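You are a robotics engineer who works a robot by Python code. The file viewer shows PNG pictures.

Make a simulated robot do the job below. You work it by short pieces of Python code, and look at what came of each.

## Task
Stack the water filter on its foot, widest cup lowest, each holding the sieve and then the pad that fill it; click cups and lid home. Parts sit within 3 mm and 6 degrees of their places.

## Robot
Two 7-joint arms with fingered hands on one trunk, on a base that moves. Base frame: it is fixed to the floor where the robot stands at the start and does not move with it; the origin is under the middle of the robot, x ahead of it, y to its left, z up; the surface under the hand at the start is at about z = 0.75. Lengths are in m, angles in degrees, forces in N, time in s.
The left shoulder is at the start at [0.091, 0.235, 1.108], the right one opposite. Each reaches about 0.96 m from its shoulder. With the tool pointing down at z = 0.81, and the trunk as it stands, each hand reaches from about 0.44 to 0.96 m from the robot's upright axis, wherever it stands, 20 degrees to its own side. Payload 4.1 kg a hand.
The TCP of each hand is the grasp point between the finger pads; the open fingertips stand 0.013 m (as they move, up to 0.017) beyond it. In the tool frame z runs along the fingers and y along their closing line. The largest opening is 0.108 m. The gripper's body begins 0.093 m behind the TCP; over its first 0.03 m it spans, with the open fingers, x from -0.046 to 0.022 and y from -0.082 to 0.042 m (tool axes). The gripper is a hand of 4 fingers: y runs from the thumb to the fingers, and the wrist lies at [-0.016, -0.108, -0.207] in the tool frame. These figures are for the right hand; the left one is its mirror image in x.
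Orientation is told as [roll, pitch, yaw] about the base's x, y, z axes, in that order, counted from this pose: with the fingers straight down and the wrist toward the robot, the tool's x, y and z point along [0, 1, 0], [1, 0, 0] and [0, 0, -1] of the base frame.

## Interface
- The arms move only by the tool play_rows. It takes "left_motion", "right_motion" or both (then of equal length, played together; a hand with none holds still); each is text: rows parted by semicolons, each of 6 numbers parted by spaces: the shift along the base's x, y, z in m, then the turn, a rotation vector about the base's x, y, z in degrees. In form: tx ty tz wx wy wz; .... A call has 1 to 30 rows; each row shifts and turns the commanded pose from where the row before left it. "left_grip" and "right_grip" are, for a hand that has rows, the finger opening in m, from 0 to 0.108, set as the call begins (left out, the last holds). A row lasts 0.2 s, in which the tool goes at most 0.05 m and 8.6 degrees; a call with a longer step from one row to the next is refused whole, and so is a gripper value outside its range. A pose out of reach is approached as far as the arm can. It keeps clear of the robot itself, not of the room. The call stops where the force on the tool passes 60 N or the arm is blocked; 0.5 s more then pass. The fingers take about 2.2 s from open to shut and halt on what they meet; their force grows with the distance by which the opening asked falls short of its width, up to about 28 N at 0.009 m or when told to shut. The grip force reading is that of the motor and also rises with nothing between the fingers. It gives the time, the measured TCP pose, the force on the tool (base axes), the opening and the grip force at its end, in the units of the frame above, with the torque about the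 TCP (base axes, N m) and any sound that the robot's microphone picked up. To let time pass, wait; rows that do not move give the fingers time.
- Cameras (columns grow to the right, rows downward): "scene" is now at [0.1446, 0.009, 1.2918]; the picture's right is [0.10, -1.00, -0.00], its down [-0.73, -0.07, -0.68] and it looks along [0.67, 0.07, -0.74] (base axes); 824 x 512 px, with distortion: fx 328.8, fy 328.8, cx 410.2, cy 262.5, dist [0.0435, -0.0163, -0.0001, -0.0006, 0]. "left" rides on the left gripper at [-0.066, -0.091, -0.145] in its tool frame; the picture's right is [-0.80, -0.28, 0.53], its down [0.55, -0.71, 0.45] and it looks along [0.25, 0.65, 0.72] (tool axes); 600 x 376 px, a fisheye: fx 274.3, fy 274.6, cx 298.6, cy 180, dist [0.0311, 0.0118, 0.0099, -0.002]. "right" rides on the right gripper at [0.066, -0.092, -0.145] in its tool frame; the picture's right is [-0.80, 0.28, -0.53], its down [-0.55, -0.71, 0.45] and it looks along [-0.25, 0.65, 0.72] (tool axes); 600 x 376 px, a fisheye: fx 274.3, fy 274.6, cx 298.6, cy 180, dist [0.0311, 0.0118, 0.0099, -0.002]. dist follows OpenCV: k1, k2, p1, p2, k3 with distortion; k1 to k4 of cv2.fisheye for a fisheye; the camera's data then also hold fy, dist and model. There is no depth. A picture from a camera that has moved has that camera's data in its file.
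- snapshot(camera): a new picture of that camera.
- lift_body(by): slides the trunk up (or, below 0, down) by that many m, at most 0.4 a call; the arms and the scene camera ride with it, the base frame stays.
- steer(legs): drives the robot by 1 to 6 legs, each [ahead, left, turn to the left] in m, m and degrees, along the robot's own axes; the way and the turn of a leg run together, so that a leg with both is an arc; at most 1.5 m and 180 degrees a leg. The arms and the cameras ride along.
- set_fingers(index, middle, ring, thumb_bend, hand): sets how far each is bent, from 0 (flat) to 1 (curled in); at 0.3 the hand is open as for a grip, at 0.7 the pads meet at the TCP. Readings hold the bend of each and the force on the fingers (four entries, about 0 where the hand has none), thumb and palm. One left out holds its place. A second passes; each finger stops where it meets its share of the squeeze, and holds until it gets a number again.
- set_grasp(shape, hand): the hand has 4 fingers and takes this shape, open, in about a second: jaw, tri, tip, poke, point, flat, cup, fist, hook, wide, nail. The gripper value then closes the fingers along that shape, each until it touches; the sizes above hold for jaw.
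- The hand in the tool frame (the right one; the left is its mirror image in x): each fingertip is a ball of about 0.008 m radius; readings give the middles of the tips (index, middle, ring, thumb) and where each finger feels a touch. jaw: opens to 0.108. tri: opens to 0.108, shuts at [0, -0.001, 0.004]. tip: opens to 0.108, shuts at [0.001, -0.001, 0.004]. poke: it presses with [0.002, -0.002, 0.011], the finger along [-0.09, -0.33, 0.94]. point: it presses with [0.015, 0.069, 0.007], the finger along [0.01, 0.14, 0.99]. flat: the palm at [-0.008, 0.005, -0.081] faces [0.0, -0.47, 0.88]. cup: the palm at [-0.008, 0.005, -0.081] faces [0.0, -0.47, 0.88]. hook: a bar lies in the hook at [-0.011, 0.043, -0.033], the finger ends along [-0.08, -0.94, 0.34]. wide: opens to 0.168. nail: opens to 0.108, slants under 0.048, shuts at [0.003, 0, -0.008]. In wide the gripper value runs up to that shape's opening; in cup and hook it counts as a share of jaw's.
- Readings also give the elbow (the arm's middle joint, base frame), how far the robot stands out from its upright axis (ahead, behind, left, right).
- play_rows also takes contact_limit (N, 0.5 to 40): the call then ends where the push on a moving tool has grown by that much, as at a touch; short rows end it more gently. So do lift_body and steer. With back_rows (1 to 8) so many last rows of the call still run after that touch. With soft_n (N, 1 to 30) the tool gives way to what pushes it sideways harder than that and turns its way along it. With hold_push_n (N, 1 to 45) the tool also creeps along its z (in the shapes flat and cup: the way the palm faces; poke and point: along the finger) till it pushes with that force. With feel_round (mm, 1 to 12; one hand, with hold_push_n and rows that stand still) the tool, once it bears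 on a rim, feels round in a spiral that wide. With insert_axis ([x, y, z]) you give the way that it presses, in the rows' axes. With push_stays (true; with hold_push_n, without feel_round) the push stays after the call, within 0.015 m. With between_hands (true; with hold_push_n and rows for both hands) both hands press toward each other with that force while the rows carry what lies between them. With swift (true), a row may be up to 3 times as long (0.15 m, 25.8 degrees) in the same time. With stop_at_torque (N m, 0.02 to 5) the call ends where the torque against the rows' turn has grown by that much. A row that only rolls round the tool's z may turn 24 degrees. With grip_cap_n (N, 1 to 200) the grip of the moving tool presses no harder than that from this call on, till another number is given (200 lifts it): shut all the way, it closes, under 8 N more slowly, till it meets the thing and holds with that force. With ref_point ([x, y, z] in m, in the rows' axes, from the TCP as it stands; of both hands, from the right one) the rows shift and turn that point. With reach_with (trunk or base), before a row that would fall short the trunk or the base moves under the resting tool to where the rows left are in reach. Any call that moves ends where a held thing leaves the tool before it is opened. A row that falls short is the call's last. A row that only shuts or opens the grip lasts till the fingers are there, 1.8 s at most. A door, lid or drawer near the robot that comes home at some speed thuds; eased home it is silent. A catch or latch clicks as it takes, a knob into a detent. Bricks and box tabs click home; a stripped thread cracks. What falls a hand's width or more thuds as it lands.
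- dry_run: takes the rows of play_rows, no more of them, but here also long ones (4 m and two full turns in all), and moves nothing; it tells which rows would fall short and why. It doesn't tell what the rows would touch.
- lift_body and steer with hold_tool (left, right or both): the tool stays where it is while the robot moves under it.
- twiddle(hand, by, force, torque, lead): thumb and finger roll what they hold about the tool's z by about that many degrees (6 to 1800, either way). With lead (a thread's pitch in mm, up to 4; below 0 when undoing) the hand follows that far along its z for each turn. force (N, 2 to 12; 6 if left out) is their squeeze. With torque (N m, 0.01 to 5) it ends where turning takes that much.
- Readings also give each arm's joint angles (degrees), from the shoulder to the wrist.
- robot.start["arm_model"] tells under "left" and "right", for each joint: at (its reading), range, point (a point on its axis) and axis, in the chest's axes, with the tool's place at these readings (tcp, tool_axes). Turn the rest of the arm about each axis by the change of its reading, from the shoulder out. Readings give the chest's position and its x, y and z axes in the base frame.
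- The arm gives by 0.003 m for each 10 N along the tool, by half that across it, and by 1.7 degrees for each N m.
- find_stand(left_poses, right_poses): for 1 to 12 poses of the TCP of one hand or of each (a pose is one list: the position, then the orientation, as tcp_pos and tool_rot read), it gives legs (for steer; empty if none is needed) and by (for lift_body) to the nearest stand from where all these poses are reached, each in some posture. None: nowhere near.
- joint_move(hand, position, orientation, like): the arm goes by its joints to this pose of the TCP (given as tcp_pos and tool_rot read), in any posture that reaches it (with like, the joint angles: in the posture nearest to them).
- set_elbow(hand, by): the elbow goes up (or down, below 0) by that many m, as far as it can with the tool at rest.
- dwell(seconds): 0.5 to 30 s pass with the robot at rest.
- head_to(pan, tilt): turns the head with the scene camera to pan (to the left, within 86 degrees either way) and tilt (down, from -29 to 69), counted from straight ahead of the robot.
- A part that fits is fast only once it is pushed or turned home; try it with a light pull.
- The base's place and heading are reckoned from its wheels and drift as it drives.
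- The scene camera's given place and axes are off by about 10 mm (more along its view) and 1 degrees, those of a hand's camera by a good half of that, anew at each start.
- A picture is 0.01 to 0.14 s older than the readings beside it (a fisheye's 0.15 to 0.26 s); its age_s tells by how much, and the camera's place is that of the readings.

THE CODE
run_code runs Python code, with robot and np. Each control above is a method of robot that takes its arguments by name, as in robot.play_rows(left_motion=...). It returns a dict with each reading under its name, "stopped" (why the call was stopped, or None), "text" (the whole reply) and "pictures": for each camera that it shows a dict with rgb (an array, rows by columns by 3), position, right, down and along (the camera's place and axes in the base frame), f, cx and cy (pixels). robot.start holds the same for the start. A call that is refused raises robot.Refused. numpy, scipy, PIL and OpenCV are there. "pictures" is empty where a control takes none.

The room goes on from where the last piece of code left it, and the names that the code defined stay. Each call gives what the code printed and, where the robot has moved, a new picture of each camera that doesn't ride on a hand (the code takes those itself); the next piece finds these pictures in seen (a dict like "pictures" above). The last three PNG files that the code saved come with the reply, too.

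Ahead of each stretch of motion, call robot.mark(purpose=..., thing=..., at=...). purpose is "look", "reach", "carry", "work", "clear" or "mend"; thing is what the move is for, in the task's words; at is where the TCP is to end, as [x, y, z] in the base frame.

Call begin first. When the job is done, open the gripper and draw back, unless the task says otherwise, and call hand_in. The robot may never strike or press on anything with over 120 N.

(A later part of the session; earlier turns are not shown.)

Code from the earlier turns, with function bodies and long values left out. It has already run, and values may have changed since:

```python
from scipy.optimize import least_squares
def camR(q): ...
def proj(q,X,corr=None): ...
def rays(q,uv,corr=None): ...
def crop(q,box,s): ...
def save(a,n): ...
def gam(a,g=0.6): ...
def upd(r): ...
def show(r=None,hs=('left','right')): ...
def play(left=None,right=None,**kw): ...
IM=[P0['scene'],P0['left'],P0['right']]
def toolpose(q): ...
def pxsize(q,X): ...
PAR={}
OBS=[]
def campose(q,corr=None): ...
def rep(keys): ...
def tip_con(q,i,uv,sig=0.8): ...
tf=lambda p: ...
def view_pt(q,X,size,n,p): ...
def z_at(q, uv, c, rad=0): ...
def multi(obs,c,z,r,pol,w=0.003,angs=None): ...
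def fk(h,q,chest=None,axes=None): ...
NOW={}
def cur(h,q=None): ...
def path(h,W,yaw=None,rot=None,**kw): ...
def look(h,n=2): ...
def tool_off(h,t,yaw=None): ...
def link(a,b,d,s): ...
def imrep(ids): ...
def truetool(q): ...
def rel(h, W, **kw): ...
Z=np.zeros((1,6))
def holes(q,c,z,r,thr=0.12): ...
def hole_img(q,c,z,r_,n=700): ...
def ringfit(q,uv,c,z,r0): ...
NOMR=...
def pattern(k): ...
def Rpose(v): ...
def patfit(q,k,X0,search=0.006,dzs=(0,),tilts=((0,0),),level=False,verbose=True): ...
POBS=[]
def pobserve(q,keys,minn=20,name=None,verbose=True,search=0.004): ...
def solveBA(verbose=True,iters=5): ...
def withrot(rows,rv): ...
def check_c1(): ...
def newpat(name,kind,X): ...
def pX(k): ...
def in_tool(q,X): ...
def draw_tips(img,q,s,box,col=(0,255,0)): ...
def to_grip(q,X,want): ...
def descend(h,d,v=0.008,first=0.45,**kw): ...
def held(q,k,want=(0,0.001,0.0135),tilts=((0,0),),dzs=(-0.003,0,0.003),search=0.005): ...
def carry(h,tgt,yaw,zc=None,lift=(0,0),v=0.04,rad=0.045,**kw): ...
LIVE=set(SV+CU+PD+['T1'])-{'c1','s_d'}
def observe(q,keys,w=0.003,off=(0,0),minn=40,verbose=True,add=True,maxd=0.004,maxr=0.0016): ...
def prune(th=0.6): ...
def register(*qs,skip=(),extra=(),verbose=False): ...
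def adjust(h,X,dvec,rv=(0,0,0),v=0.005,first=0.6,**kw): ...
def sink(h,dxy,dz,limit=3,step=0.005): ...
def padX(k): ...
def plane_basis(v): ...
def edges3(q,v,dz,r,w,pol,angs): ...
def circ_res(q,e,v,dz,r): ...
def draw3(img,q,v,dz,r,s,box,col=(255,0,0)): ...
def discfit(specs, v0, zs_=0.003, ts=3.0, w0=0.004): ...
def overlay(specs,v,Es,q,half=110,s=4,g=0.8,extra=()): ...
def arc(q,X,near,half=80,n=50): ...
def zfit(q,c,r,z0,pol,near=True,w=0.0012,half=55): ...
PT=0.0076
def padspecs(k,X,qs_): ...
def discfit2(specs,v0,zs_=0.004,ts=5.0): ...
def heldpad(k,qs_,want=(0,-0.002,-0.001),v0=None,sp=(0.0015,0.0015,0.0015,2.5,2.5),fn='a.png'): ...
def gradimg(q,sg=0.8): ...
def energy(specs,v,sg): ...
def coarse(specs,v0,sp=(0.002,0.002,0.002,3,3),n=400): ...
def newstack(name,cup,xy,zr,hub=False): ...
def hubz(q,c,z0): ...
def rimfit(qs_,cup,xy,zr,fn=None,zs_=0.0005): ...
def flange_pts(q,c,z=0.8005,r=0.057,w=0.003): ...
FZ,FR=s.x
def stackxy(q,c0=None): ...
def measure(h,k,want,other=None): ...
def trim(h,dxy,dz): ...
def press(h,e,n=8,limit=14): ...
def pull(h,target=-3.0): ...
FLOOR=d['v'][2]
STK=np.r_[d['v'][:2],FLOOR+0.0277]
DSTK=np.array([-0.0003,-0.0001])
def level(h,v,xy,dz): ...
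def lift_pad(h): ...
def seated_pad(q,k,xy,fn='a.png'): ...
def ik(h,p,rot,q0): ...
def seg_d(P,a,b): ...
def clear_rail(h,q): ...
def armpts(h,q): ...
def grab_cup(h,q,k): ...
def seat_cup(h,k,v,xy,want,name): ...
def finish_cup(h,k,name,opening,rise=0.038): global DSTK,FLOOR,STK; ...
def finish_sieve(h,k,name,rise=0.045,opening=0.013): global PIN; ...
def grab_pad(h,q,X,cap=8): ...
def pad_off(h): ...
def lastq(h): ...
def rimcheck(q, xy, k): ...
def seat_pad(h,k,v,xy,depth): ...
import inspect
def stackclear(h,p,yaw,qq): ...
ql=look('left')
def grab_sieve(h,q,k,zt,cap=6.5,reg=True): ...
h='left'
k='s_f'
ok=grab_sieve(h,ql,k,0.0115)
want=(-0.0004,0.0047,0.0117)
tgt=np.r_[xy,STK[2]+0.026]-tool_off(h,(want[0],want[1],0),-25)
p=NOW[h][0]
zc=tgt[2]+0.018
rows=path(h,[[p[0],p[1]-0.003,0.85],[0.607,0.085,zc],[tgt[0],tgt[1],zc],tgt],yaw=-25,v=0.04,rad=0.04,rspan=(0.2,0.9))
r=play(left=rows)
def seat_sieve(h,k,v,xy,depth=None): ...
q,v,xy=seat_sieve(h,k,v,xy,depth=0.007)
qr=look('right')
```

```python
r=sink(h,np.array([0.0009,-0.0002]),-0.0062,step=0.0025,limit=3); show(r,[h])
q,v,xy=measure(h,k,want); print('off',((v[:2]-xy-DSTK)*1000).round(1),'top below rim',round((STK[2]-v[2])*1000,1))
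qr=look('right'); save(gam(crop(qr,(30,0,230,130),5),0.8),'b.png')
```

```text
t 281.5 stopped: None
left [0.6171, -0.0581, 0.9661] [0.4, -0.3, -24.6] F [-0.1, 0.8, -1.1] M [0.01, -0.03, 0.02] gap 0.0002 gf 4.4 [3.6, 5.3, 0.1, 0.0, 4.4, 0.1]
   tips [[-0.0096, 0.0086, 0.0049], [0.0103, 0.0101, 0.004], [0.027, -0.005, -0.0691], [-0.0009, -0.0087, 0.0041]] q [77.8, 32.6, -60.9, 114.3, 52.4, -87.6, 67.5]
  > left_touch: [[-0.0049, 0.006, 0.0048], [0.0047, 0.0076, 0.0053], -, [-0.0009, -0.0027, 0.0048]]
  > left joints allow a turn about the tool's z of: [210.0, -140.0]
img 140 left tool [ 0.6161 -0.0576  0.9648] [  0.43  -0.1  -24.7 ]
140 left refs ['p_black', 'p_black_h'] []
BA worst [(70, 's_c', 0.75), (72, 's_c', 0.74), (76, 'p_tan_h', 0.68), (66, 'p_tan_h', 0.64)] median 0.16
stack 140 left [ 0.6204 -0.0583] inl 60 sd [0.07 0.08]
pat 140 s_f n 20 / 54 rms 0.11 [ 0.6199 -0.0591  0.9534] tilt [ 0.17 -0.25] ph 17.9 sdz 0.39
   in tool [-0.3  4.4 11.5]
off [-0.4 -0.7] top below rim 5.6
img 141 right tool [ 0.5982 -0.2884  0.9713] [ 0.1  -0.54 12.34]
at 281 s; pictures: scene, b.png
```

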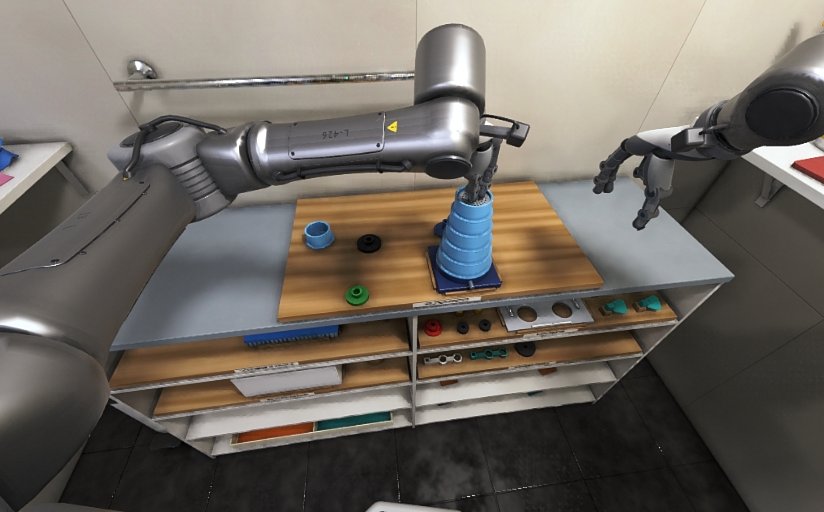

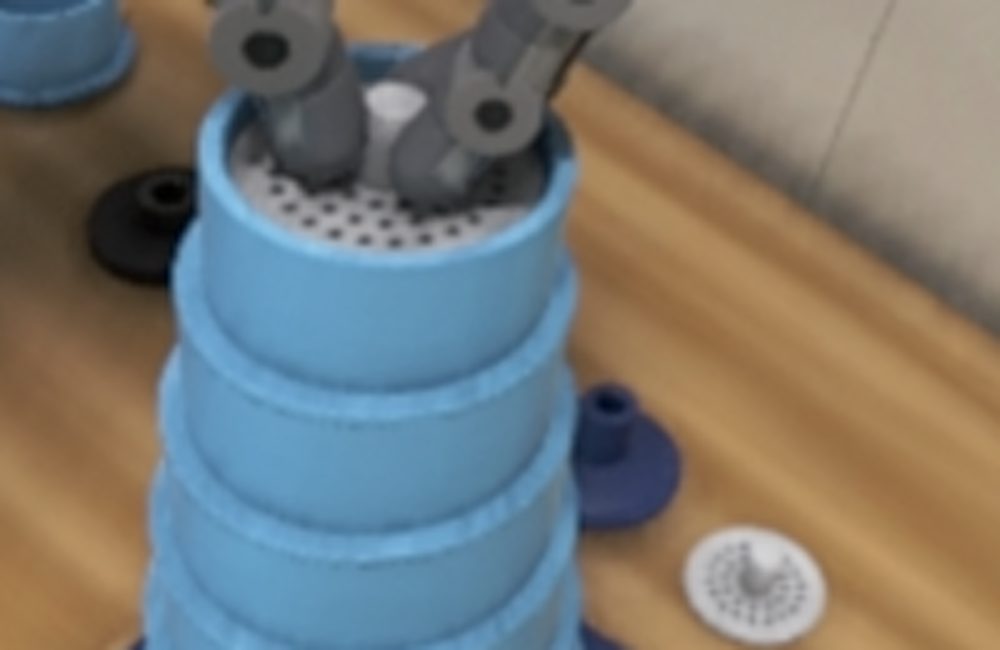

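```python
robot.mark(purpose="clear",thing="sieve for the fifth cup",at=[float(STK[0]),float(STK[1]),0.998])
r=play(left=Z,left_grip=0.014); show(r,[h])
qr=look('right'); save(gam(crop(qr,(30,0,230,130),5),0.8),'b.png')
q=look(h); save(gam(crop(q,(190,130,430,376),4),0.7),'a.png')
```

```text
t 283.0 stopped: None
left [0.617, -0.0581, 0.966] [0.4, -0.3, -24.6] F [0.5, 1.0, 0.2] M [0.0, 0.01, 0.0] gap 0.0134 gf 0.1 [0.0, 0.1, 0.0, 0.1, 0.1, 0.1]
   tips [[-0.0095, 0.0153, 0.0035], [0.0085, 0.0148, 0.0047], [0.0264, -0.0065, -0.0611], [-0.0004, -0.0161, 0.0043]] q [77.8, 32.7, -60.9, 114.3, 52.5, -87.6, 67.5]
  > left_mean force: [-0.15, 0.1, -0.06]
  > right_mean force: [0.06, 0.09, 0.02]
  > left joints allow a turn about the tool's z of: [210.0, -140.0]
img 142 right tool [ 0.5982 -0.2884  0.9713] [ 0.1  -0.54 12.34]
img 143 left tool [ 0.616  -0.0576  0.9647] [  0.42  -0.08 -24.7 ]
at 283 s; pictures: scene, b.png, a.png
```

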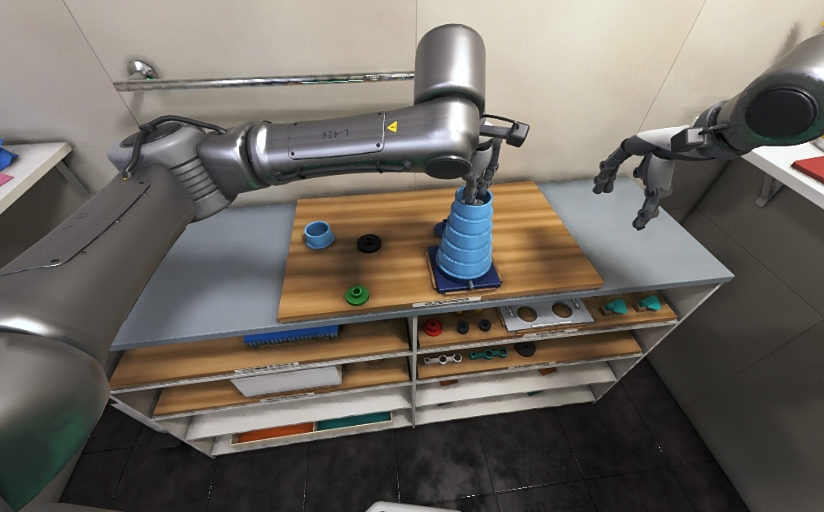

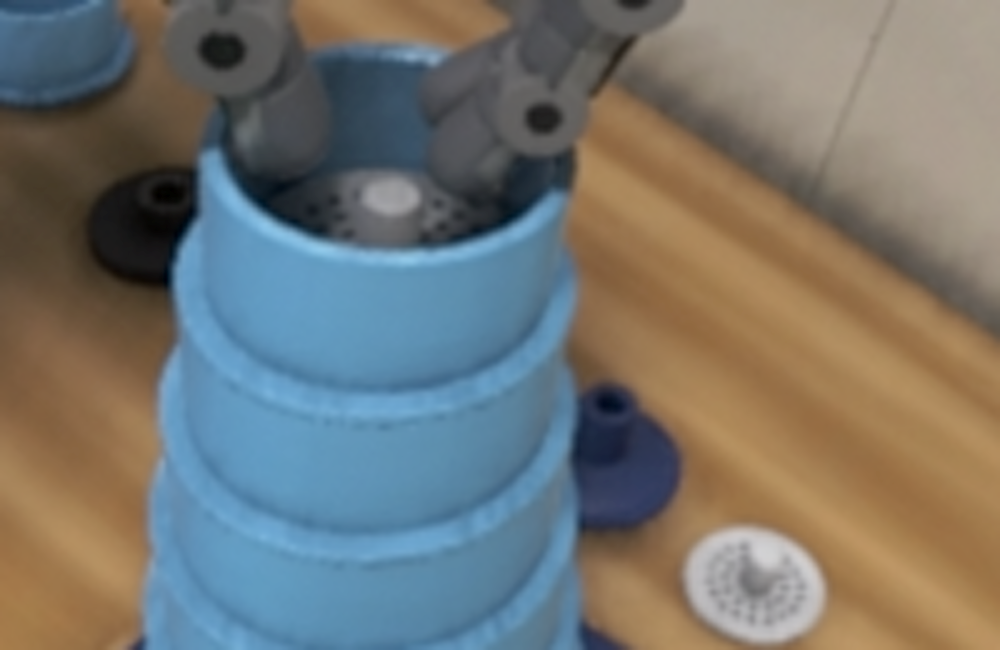

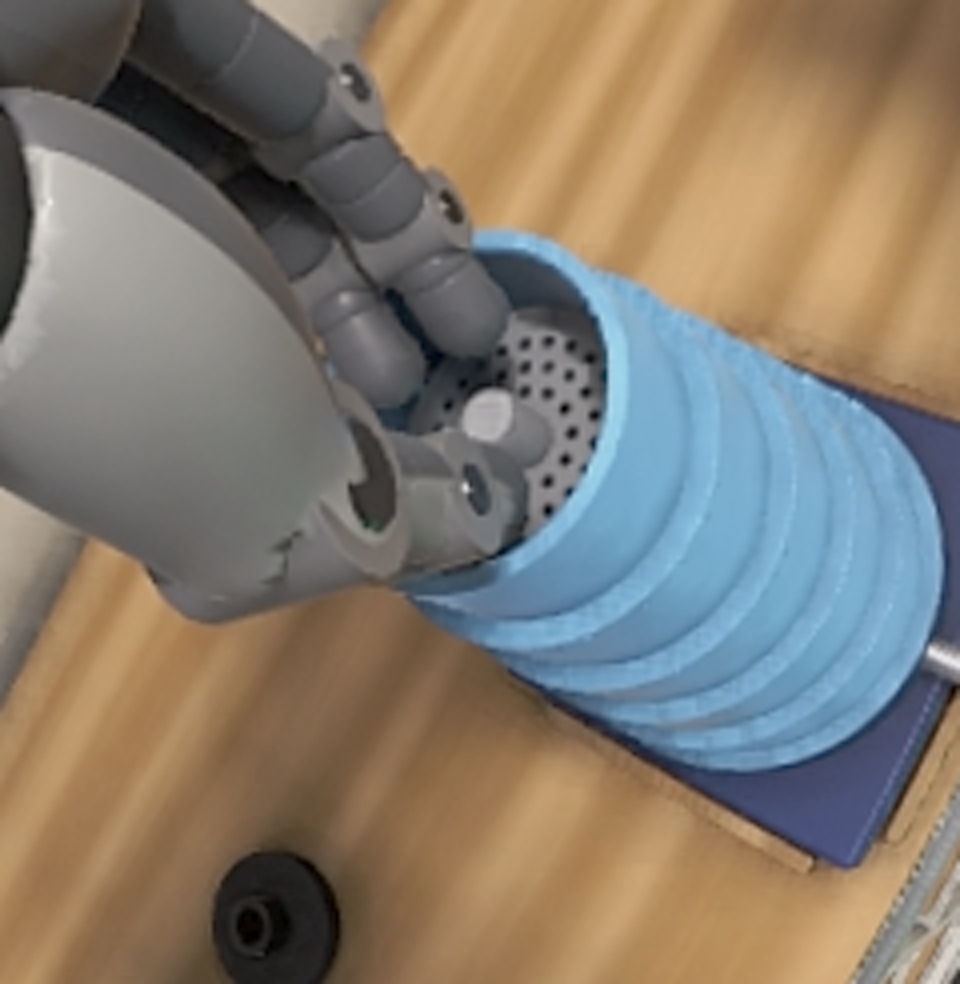

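```python
r=play(left=rel(h,[[0,0,0.032]],v=0.015))
q=look(h); register(q); xy=stackxy(q); d=patfit(q,k,np.r_[xy,FLOOR+0.003],dzs=(-0.002,0,0.002))
save(gam(crop(q,(190,130,430,376),4),0.7),'c.png')
PIN=d['v'][:2]-xy-DSTK; print('sieve over floor',round((d['v'][2]-FLOOR)*1000,1),'pin',(PIN*1000).round(1))
ok=abs(d['v'][2]-FLOOR-0.003)<0.0015 and np.degrees(np.linalg.norm(d['v'][3:5]))<2.5; print(ok)
if ok:
    k='p_black'
    tgt=np.r_[padX(k)[:2]-tool_off(h,(-0.0005,-0.001,0),-25)[:2],0.806]
    robot.mark(purpose="reach",thing="black pad",at=[float(tgt[0]),float(tgt[1]),0.777])
    upd(robot.set_grasp(shape='nail',hand=h)); cur(h)
    rows=path(h,[[0.645,0.085,0.997],[tgt[0],tgt[1],0.87],tgt],yaw=-25,v=0.04,rad=0.05); print(len(rows))
    r=play(left=rows,left_grip=0.033); show(r,[h])
    q=look(h); register(q)
    v=heldpad(k,[q],v0=np.r_[padX(k),0,0],sp=(0.0007,0.0007,0.0005,0.3,0.3)); print(padX(k))
    save(gam(q['rgb'],0.7),'b.png')
```

```text
img 144 left tool [ 0.6146 -0.057   0.995 ] [  0.46  -0.21 -24.56]
144 left refs ['p_black', 'p_black_h'] []
BA worst [(70, 's_c', 0.75), (72, 's_c', 0.74), (76, 'p_tan_h', 0.68), (66, 'p_tan_h', 0.64)] median 0.16
stack 144 left [ 0.6204 -0.0592] inl 60 sd [0.08 0.09]
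pat 144 s_f n 39 / 54 rms 0.10 [ 0.6203 -0.0601  0.9348] tilt [ 0.38 -0.32] ph 13.9 sdz 0.39
sieve over floor 3.5 pin [ 0.  -0.8]
True
11
t 288.3 stopped: None
left [0.6769, 0.1539, 0.8074] [0.3, -0.2, -24.8] F [-0.6, 0.4, -1.1] M [0.0, -0.02, -0.02] gap 0.0325 gf 0.1 [0.0, 0.0, 0.0, 0.1, 0.0, 0.0]
   tips [[-0.001, 0.0236, -0.0072], [0.0102, -0.0042, -0.0513], [0.0266, -0.0073, -0.0606], [0.0003, -0.0257, -0.0089]] q [53.3, 51.7, -58.8, 110.9, 45.3, -64.1, 46.3]
  > left joints allow a turn about the tool's z of: [200.0, -130.0]
img 145 left tool [0.6756 0.1557 0.8062] [  0.34  -0.13 -24.73]
145 left refs ['c6', 's_c', 'p_black'] ['s_c']
BA worst [(70, 's_c', 0.75), (72, 's_c', 0.74), (76, 'p_tan_h', 0.68), (66, 'p_tan_h', 0.64)] median 0.16
disc [0.6734 0.1552 0.7794] tilt [0.46 0.35] sd [0.16 0.05 0.3 ] [0.31 0.25] inl [(72, 90), (36, 36), (20, 36)]
   in tool [-2.  -1.6 26.5]
[0.67367345 0.15543165 0.77896286]
at 288 s; pictures: scene, c.png, a.png, b.png
```

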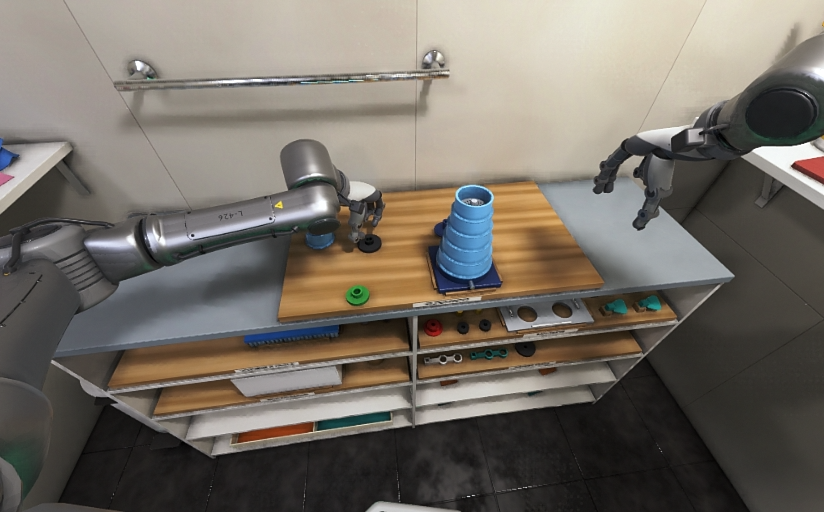

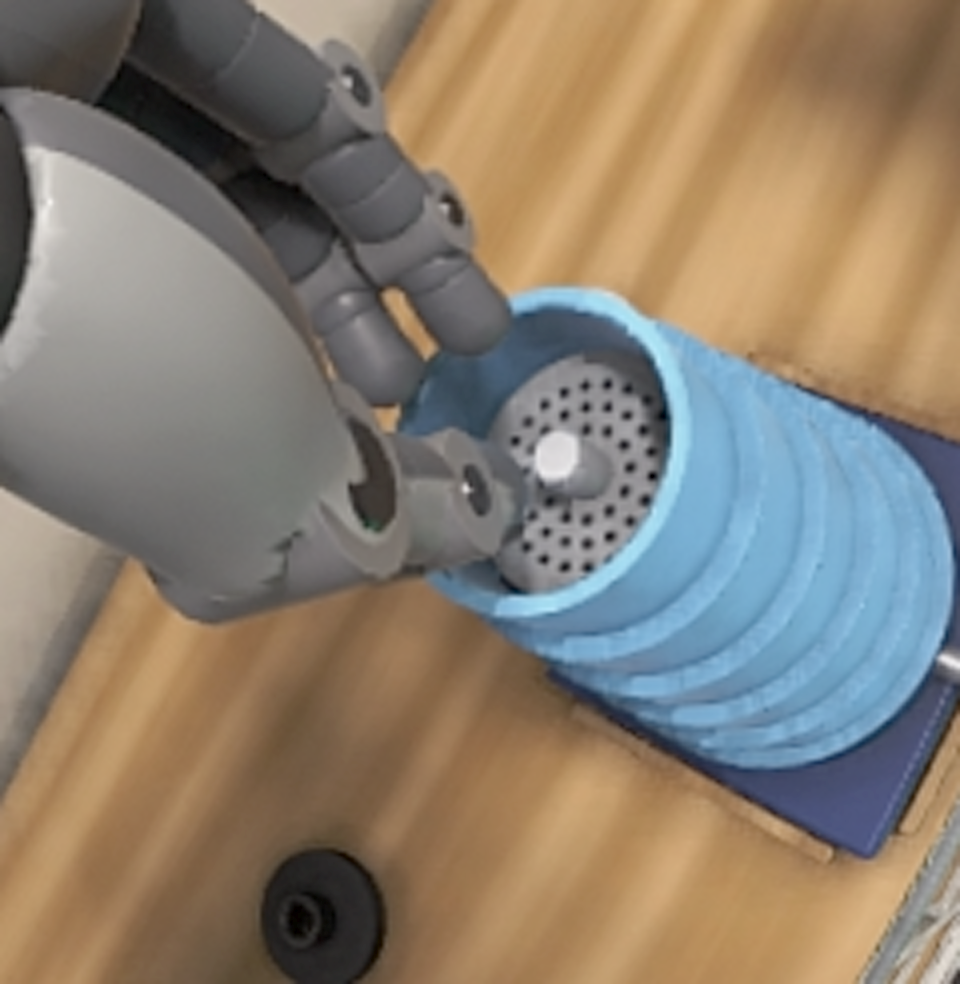

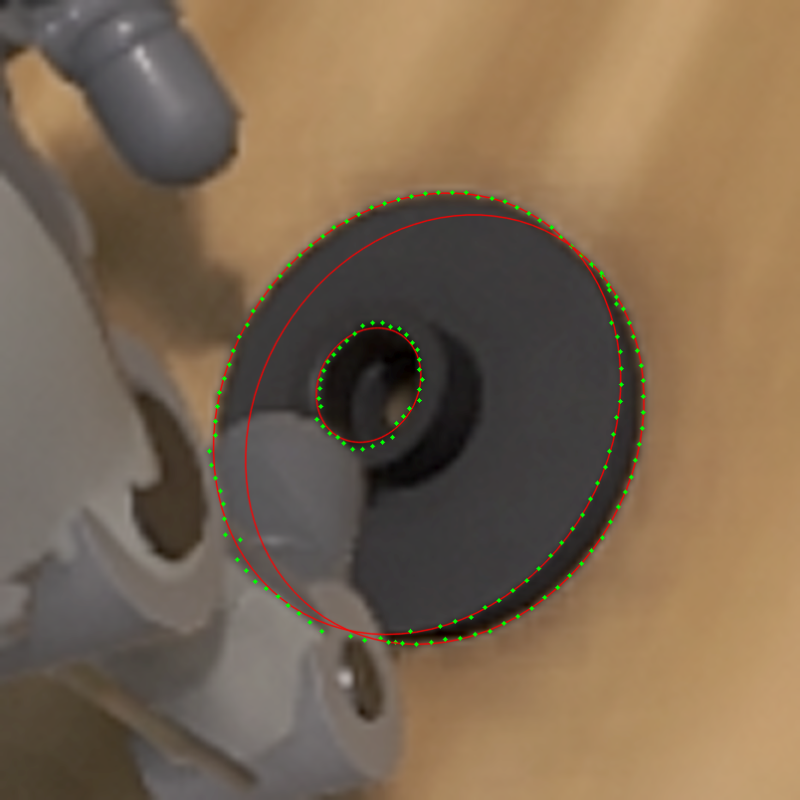

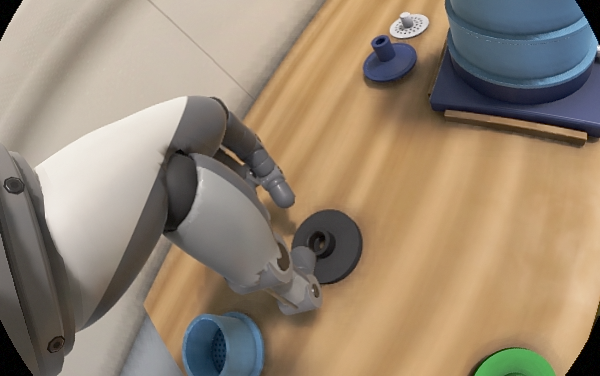

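```python
STK[:2]=[0.6204,-0.0586]
X=(v[:3]+padX(k))/2
ok=grab_pad(h,q,X); print(ok); LIVE.discard(k)
if ok:
    robot.mark(purpose="carry",thing="black pad",at=[float(STK[0]),float(STK[1]),float(STK[2]-0.003)])
    ok=lift_pad(h); print(ok); cur(h); w=pad_off(h); print(w)
    q=look(h); register(q); v=heldpad(k,[q],want=w)
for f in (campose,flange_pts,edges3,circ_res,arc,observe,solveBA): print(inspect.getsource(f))
print(FZ,FR)
```

```text
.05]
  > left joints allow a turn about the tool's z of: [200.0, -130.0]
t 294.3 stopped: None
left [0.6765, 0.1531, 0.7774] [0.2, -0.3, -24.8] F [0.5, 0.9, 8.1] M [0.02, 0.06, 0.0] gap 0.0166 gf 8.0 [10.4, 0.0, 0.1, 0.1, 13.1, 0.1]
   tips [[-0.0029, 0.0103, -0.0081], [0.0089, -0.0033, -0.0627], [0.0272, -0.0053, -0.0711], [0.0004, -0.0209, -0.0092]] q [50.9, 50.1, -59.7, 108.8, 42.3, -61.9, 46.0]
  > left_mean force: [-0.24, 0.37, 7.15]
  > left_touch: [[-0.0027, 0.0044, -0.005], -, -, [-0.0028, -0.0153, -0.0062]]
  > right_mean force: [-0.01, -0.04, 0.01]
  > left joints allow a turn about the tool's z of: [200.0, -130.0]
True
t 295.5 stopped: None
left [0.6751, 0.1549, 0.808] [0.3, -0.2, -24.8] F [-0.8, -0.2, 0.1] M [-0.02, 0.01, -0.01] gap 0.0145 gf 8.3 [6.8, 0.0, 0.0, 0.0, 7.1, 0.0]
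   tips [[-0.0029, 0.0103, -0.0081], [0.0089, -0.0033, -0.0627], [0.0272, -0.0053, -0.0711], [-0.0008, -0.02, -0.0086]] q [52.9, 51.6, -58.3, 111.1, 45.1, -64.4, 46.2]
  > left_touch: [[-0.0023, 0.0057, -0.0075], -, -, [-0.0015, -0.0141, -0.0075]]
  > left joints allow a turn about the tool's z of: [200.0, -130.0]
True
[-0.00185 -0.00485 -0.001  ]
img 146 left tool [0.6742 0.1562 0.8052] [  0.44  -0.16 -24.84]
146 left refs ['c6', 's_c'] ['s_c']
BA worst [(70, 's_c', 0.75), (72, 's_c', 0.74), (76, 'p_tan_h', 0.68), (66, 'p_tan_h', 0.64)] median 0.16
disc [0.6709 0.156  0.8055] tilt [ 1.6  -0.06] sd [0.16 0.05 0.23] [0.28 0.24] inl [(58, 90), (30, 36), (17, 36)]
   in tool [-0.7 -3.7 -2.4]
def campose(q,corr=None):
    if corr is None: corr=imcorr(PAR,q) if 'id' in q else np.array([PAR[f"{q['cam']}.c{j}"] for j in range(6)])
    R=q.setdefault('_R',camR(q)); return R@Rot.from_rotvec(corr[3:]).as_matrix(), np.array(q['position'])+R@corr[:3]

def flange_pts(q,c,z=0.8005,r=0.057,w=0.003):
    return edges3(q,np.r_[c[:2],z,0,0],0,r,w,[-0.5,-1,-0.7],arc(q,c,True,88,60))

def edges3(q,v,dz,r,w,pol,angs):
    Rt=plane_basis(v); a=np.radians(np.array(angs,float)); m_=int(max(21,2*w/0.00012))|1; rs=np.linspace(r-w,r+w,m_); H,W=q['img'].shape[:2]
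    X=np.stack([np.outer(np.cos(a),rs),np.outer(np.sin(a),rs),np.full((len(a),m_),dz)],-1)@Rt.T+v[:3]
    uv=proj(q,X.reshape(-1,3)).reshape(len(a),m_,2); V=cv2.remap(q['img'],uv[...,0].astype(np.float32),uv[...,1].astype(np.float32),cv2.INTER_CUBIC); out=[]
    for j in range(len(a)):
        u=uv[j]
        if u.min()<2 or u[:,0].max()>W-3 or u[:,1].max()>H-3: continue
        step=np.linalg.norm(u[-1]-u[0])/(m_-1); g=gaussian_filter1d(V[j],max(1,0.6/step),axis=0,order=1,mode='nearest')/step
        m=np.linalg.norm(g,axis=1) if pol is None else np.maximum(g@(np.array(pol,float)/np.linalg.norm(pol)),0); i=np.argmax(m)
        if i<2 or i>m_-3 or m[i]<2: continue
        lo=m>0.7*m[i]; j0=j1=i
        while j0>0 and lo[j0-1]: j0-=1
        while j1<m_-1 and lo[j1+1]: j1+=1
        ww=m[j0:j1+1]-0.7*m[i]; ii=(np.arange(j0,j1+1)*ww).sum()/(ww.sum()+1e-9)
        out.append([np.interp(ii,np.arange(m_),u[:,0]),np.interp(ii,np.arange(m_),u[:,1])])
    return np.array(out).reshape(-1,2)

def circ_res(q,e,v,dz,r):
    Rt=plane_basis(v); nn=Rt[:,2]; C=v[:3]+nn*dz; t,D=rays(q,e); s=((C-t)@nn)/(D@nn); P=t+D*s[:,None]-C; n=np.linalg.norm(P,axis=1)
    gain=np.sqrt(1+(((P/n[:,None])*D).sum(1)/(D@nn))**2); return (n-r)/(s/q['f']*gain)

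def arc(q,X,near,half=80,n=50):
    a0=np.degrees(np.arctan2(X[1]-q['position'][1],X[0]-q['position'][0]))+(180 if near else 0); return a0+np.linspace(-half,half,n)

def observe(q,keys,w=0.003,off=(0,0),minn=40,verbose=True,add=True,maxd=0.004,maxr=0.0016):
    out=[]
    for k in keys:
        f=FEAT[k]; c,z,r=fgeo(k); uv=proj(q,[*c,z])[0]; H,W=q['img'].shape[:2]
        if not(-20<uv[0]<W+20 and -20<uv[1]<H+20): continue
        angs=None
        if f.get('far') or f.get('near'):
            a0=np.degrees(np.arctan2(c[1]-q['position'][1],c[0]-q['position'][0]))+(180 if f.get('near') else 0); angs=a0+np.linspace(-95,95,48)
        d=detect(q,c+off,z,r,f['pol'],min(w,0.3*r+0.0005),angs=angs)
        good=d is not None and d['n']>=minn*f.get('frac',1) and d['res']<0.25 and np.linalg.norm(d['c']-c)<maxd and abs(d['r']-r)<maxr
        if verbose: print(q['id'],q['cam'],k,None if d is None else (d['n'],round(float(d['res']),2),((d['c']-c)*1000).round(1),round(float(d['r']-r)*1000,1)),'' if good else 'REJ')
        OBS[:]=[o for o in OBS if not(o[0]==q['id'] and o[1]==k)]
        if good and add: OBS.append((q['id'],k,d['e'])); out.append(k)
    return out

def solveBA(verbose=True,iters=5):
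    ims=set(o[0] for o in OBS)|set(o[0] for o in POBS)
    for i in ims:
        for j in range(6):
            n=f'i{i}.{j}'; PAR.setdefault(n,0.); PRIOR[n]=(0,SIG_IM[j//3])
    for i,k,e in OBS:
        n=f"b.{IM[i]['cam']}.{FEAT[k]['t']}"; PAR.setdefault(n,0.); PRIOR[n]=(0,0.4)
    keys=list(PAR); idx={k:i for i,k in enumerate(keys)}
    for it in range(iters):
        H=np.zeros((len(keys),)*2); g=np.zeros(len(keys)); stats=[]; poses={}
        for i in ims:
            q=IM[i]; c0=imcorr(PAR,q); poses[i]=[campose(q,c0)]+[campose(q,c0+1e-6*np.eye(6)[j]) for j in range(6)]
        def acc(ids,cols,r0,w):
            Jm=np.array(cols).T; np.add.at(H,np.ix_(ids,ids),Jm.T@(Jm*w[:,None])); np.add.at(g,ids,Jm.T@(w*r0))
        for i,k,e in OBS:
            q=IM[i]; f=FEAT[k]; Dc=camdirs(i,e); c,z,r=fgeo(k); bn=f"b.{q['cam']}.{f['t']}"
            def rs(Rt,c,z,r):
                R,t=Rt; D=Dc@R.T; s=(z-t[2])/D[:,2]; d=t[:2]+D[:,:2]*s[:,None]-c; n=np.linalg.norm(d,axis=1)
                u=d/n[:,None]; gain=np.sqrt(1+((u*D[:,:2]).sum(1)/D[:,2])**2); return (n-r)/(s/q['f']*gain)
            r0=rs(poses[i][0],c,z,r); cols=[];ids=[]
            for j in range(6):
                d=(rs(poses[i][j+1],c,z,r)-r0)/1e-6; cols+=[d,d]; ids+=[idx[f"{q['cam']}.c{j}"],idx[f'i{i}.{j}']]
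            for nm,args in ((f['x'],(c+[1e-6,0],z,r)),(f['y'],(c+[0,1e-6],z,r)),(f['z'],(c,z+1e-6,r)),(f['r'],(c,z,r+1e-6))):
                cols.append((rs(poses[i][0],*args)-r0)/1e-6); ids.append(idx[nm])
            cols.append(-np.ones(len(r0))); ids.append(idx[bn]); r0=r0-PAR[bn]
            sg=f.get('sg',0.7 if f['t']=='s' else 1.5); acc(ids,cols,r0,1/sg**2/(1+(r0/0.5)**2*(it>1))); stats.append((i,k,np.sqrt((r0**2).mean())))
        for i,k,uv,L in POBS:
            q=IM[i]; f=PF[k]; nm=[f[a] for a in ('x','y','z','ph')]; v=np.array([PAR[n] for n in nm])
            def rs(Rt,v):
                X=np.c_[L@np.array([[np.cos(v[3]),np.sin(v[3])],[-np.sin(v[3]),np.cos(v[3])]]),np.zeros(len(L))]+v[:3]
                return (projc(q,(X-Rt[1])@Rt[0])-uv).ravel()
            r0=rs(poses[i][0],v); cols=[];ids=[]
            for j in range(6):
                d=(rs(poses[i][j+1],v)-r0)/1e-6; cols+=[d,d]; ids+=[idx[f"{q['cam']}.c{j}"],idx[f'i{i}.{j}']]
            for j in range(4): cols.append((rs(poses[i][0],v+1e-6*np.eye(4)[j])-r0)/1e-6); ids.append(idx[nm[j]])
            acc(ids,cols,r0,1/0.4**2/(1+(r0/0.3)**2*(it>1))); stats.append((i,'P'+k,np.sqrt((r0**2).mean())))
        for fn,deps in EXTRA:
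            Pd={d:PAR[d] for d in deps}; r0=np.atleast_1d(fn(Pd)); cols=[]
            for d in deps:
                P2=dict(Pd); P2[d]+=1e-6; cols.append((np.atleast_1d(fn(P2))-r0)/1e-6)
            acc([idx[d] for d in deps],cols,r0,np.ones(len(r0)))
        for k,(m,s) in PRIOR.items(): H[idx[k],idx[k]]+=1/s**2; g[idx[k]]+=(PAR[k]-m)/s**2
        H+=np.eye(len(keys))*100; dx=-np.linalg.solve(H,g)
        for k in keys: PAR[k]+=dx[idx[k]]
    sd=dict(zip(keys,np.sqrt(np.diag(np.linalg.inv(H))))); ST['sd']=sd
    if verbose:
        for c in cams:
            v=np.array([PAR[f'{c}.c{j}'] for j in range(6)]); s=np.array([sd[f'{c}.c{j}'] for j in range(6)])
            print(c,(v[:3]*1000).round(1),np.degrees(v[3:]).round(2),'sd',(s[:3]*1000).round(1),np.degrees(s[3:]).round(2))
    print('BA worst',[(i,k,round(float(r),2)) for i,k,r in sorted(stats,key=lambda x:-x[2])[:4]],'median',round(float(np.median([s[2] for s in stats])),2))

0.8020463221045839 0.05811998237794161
at 296 s; pictures: scene, a.png
```

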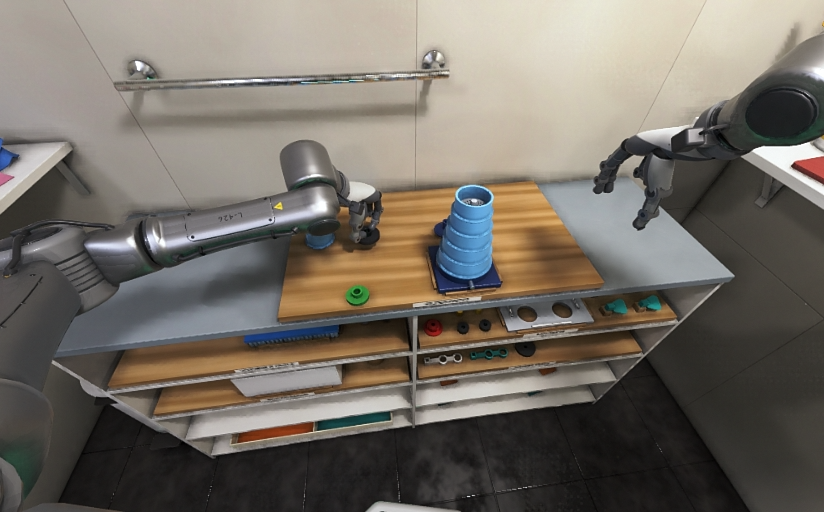

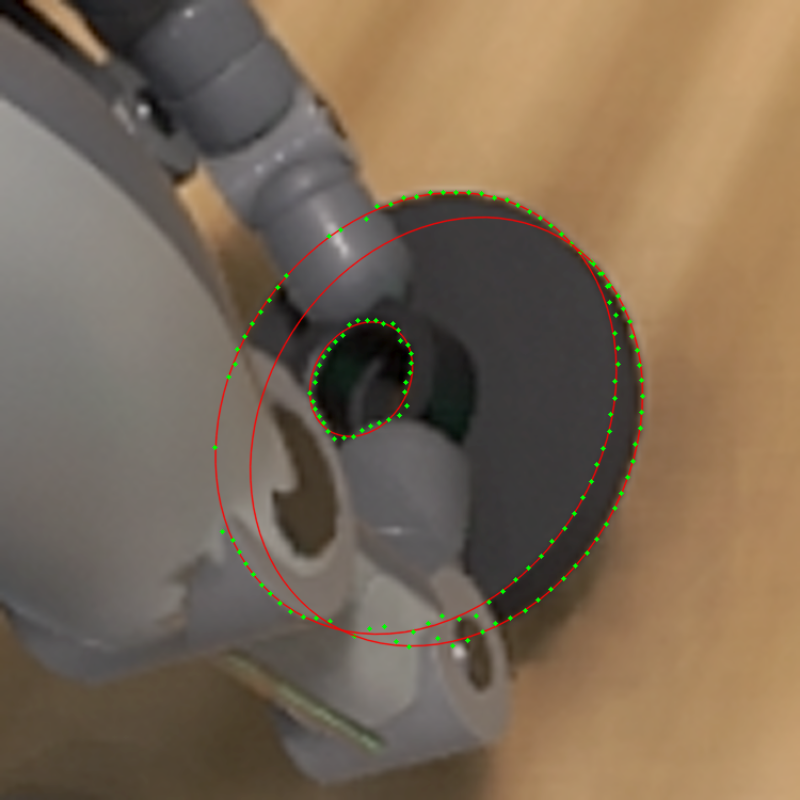

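```python
def stack3(q,rb,ztop,c0,verbose=True):
    x=np.r_[c0[:2],0.]
    for w in (0.003,0.0017):
        e1=flange_pts(q,x[:2],FZ+x[2],FR,max(w,1.5*pxsize(q,[*x[:2],FZ])))
        v=np.r_[x[:2],ztop+x[2],0,0]; e2=edges3(q,v,0,rb+0.0003,w*0.9,[0,0.5,1],arc(q,v,True,80,50))
        f=lambda x:np.r_[circ_res(q,e1,np.r_[x[:2],FZ+x[2],0,0],0,FR)/0.3,circ_res(q,e2,np.r_[x[:2],ztop+x[2],0,0],0,rb+0.0003)/0.3,x[2]/0.002*3]
        s=least_squares(f,x,loss='cauchy',x_scale=0.001); x=s.x
    sd=np.sqrt(np.diag(np.linalg.inv(s.jac.T@s.jac)))
    if verbose: print('stack3',q['id'],x.round(4),'inl',int((np.abs(s.fun[:len(e1)])<1.7).sum()),int((np.abs(s.fun[len(e1):-1])<1.7).sum()),'sd',(sd*1000).round(2))
    return x
for i in (134,136,137,138,140,143,144,131,135,129):
    qq=IM[i]; qq.pop('_pose',None); stack3(qq,0.029,STK[2],STK); stackxy(qq)
```

```text
stack3 134 [ 6.201e-01 -5.820e-02 -4.000e-04] inl 60 50 sd [0.1  0.05 0.26]
stack 134 left [ 0.6201 -0.0582] inl 60 sd [0.08 0.09]
stack3 136 [ 0.6208 -0.0584 -0.0013] inl 60 47 sd [0.09 0.05 0.23]
stack 136 left [ 0.6207 -0.0583] inl 59 sd [0.07 0.08]
stack3 137 [ 6.207e-01 -5.820e-02 -5.000e-04] inl 59 47 sd [0.09 0.06 0.23]
stack 137 left [ 0.6206 -0.0581] inl 60 sd [0.07 0.08]
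stack3 138 [ 0.6203 -0.0583 -0.0018] inl 58 39 sd [0.11 0.07 0.26]
stack 138 left [ 0.6202 -0.0584] inl 59 sd [0.07 0.08]
stack3 140 [ 0.6207 -0.0586 -0.0017] inl 58 42 sd [0.11 0.07 0.25]
stack 140 left [ 0.6204 -0.0583] inl 60 sd [0.07 0.08]
stack3 143 [ 6.203e-01 -5.900e-02 -3.000e-04] inl 60 42 sd [0.09 0.06 0.21]
stack 143 left [ 0.6203 -0.0589] inl 60 sd [0.07 0.08]
stack3 144 [ 0.6204 -0.0592 -0.    ] inl 60 44 sd [0.1  0.06 0.28]
stack 144 left [ 0.6204 -0.0592] inl 60 sd [0.08 0.09]
stack3 131 [ 6.208e-01 -5.780e-02 -6.000e-04] inl 60 50 sd [0.11 0.15 0.19]
stack 131 right [ 0.6205 -0.0579] inl 60 sd [0.09 0.09]
stack3 135 [ 6.203e-01 -5.840e-02  1.000e-04] inl 60 49 sd [0.1  0.14 0.16]
stack 135 right [ 0.6202 -0.0582] inl 60 sd [0.09 0.09]
stack3 129 [ 0.6206 -0.0582  0.0009] inl 59 35 sd [0.09 0.08 0.31]
stack 129 right [ 0.6206 -0.0581] inl 59 sd [0.08 0.1 ]
at 296 s; pictures: none, as the robot has not moved
```

```python
RB=0.029
def anchor(q):
    if any(o[0]==q['id'] for o in OBS) or any(o[0]==q['id'] for o in POBS): return
    x=stack3(q,RB,STK[2],STK); dz=float(np.clip((x[2]+0.0005)*0.7,-0.002,0.002)); d=camR(q).T@np.array([0,0,-dz])
    for j in range(3): PAR[f"i{q['id']}.{j}"]=PAR.get(f"i{q['id']}.{j}",0)+d[j]
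    q.pop('_pose',None)
_register=register
def register(*qs,**kw):
    _register(*qs,**kw)
    for q in qs:
        if q['cam']=='left' and np.linalg.norm(toolpose(q)[1][:2]-STK[:2])<0.03: anchor(q)
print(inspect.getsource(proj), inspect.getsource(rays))
w=np.array([-0.0007,-0.0037,-0.0024])
tgt=np.r_[STK[:2]+PIN*0.4,STK[2]+0.019]-tool_off(h,(w[0],w[1],0),-25)
p=NOW[h][0]; zc=tgt[2]+0.016
rows=path(h,[[p[0]-0.006,p[1]-0.012,0.87],[0.65,0.075,zc],[tgt[0],tgt[1],zc],tgt],yaw=-25,v=0.035,rad=0.04); print(len(rows))
r=play(left=rows); show(r,[h])
q,v,xy=measure(h,k,w); print('off',((v[:2]-xy-DSTK)*1000).round(1),'gap',(v[2]-PT-STK[2])*1000)
qr=look('right'); save(gam(crop(qr,(30,0,230,130),5),0.8),'b.png')
```

```text
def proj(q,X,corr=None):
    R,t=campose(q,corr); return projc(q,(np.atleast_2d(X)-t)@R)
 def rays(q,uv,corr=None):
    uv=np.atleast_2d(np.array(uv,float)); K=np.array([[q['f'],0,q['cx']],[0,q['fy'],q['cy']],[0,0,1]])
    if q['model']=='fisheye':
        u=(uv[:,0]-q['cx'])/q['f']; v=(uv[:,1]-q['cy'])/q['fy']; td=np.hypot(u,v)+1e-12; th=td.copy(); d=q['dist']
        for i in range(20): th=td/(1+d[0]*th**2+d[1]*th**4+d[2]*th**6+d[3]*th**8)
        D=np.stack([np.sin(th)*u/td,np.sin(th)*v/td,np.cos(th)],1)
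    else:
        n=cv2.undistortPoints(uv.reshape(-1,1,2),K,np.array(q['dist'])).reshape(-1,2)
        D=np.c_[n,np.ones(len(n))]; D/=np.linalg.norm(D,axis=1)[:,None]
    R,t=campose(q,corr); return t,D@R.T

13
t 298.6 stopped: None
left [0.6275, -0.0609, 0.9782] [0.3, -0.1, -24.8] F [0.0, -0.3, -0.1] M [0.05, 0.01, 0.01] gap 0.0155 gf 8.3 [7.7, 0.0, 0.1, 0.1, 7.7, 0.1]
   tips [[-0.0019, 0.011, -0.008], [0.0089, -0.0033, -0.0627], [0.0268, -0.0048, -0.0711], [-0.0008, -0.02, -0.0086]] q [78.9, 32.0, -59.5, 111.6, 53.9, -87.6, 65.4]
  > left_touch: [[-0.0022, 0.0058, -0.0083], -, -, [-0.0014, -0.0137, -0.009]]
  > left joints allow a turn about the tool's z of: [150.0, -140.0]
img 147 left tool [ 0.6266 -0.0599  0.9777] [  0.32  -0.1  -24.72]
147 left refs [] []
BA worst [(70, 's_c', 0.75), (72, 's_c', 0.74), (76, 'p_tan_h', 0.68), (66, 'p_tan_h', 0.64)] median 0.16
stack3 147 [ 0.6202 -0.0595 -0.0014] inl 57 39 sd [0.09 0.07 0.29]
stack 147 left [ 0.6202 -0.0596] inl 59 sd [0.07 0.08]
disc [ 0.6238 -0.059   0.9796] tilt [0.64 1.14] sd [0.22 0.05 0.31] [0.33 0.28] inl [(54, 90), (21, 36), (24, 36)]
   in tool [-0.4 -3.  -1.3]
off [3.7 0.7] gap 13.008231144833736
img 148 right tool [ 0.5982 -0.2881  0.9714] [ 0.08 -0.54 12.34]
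at 299 s; pictures: scene, a.png, b.png
```

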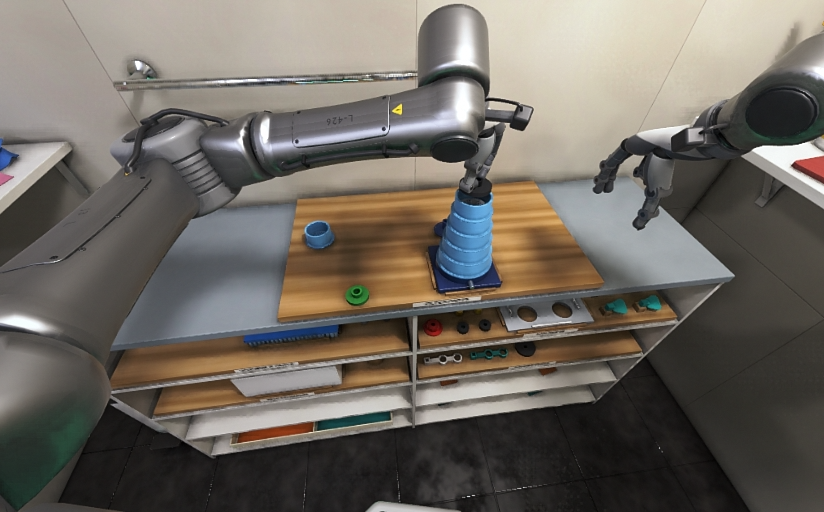

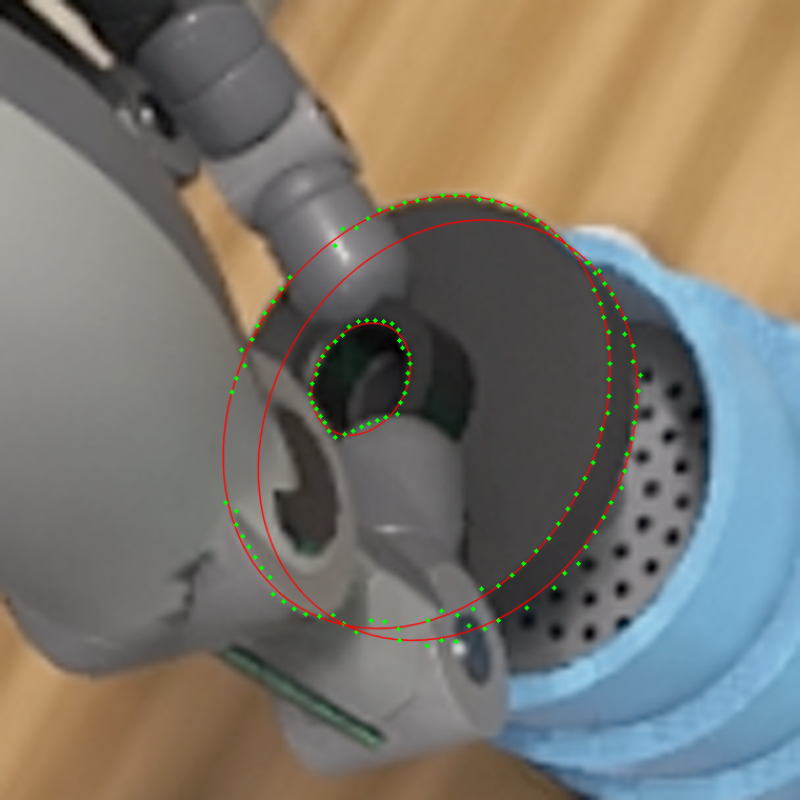

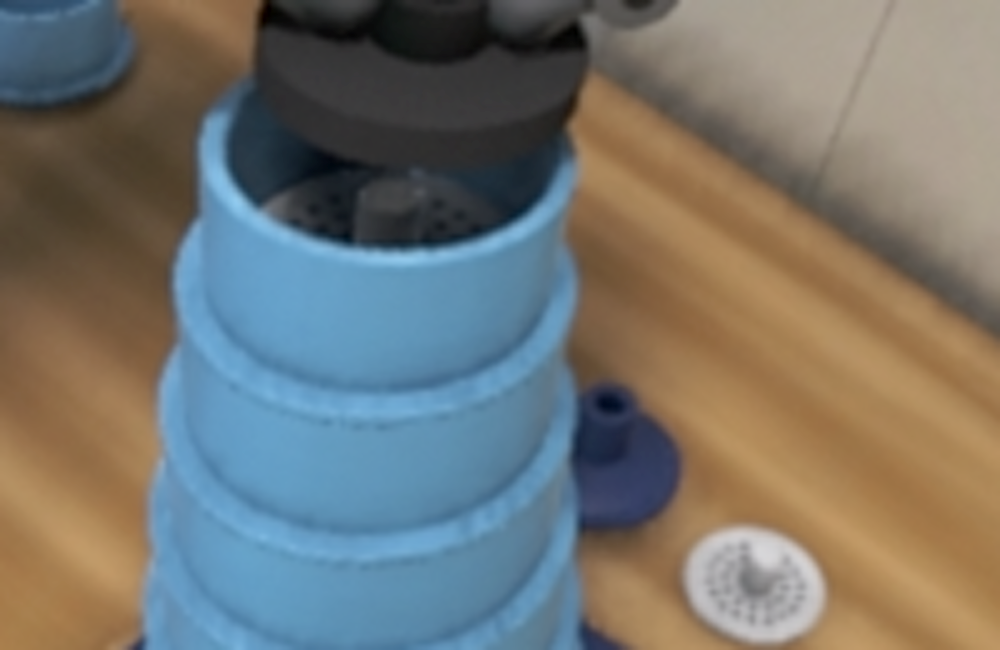

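```python
q,v,xy=seat_pad(h,k,v,xy,0.002)
qr=look('right'); save(gam(crop(qr,(30,0,230,130),5),0.8),'c.png')
```

```text
img 149 left tool [ 0.6222 -0.0613  0.9688] [  0.47  -0.1  -24.83]
149 left refs [] []
BA worst [(70, 's_c', 0.75), (72, 's_c', 0.74), (76, 'p_tan_h', 0.68), (66, 'p_tan_h', 0.64)] median 0.16
stack3 149 [ 0.6192 -0.0584 -0.0041] inl 60 37 sd [0.1  0.07 0.26]
stack 149 left [ 0.6189 -0.0583] inl 58 sd [0.08 0.08]
disc [ 0.6186 -0.0605  0.9728] tilt [0.86 3.32] sd [0.24 0.07 0.33] [0.3  0.31] inl [(49, 90), (16, 36), (23, 36)]
   in tool [-0.8 -3.6 -2. ]
   rim says [-0.6 -0.3] inl 36
off [-0.2 -1.9] gap 6.2
img 150 left tool [ 0.6226 -0.0589  0.9653] [  0.3  -0.1 -24.8]
150 left refs [] []
BA worst [(70, 's_c', 0.75), (72, 's_c', 0.74), (76, 'p_tan_h', 0.68), (66, 'p_tan_h', 0.64)] median 0.16
stack3 150 [ 0.6208 -0.0568 -0.0015] inl 60 39 sd [0.09 0.06 0.21]
stack 150 left [ 0.6207 -0.0568] inl 60 sd [0.07 0.08]
disc [ 0.6186 -0.0581  0.9686] tilt [0.93 3.69] sd [0.22 0.06 0.3 ] [0.35 0.27] inl [(55, 90), (13, 36), (24, 36)]
   in tool [-1.  -4.  -2.6]
   rim says [-0.2  0. ] inl 38
off [-2.  -0.9] gap 2.0
not aligned
img 151 right tool [ 0.5983 -0.2884  0.9713] [ 0.1  -0.54 12.34]
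at 300 s; pictures: scene, a.png, c.png
```

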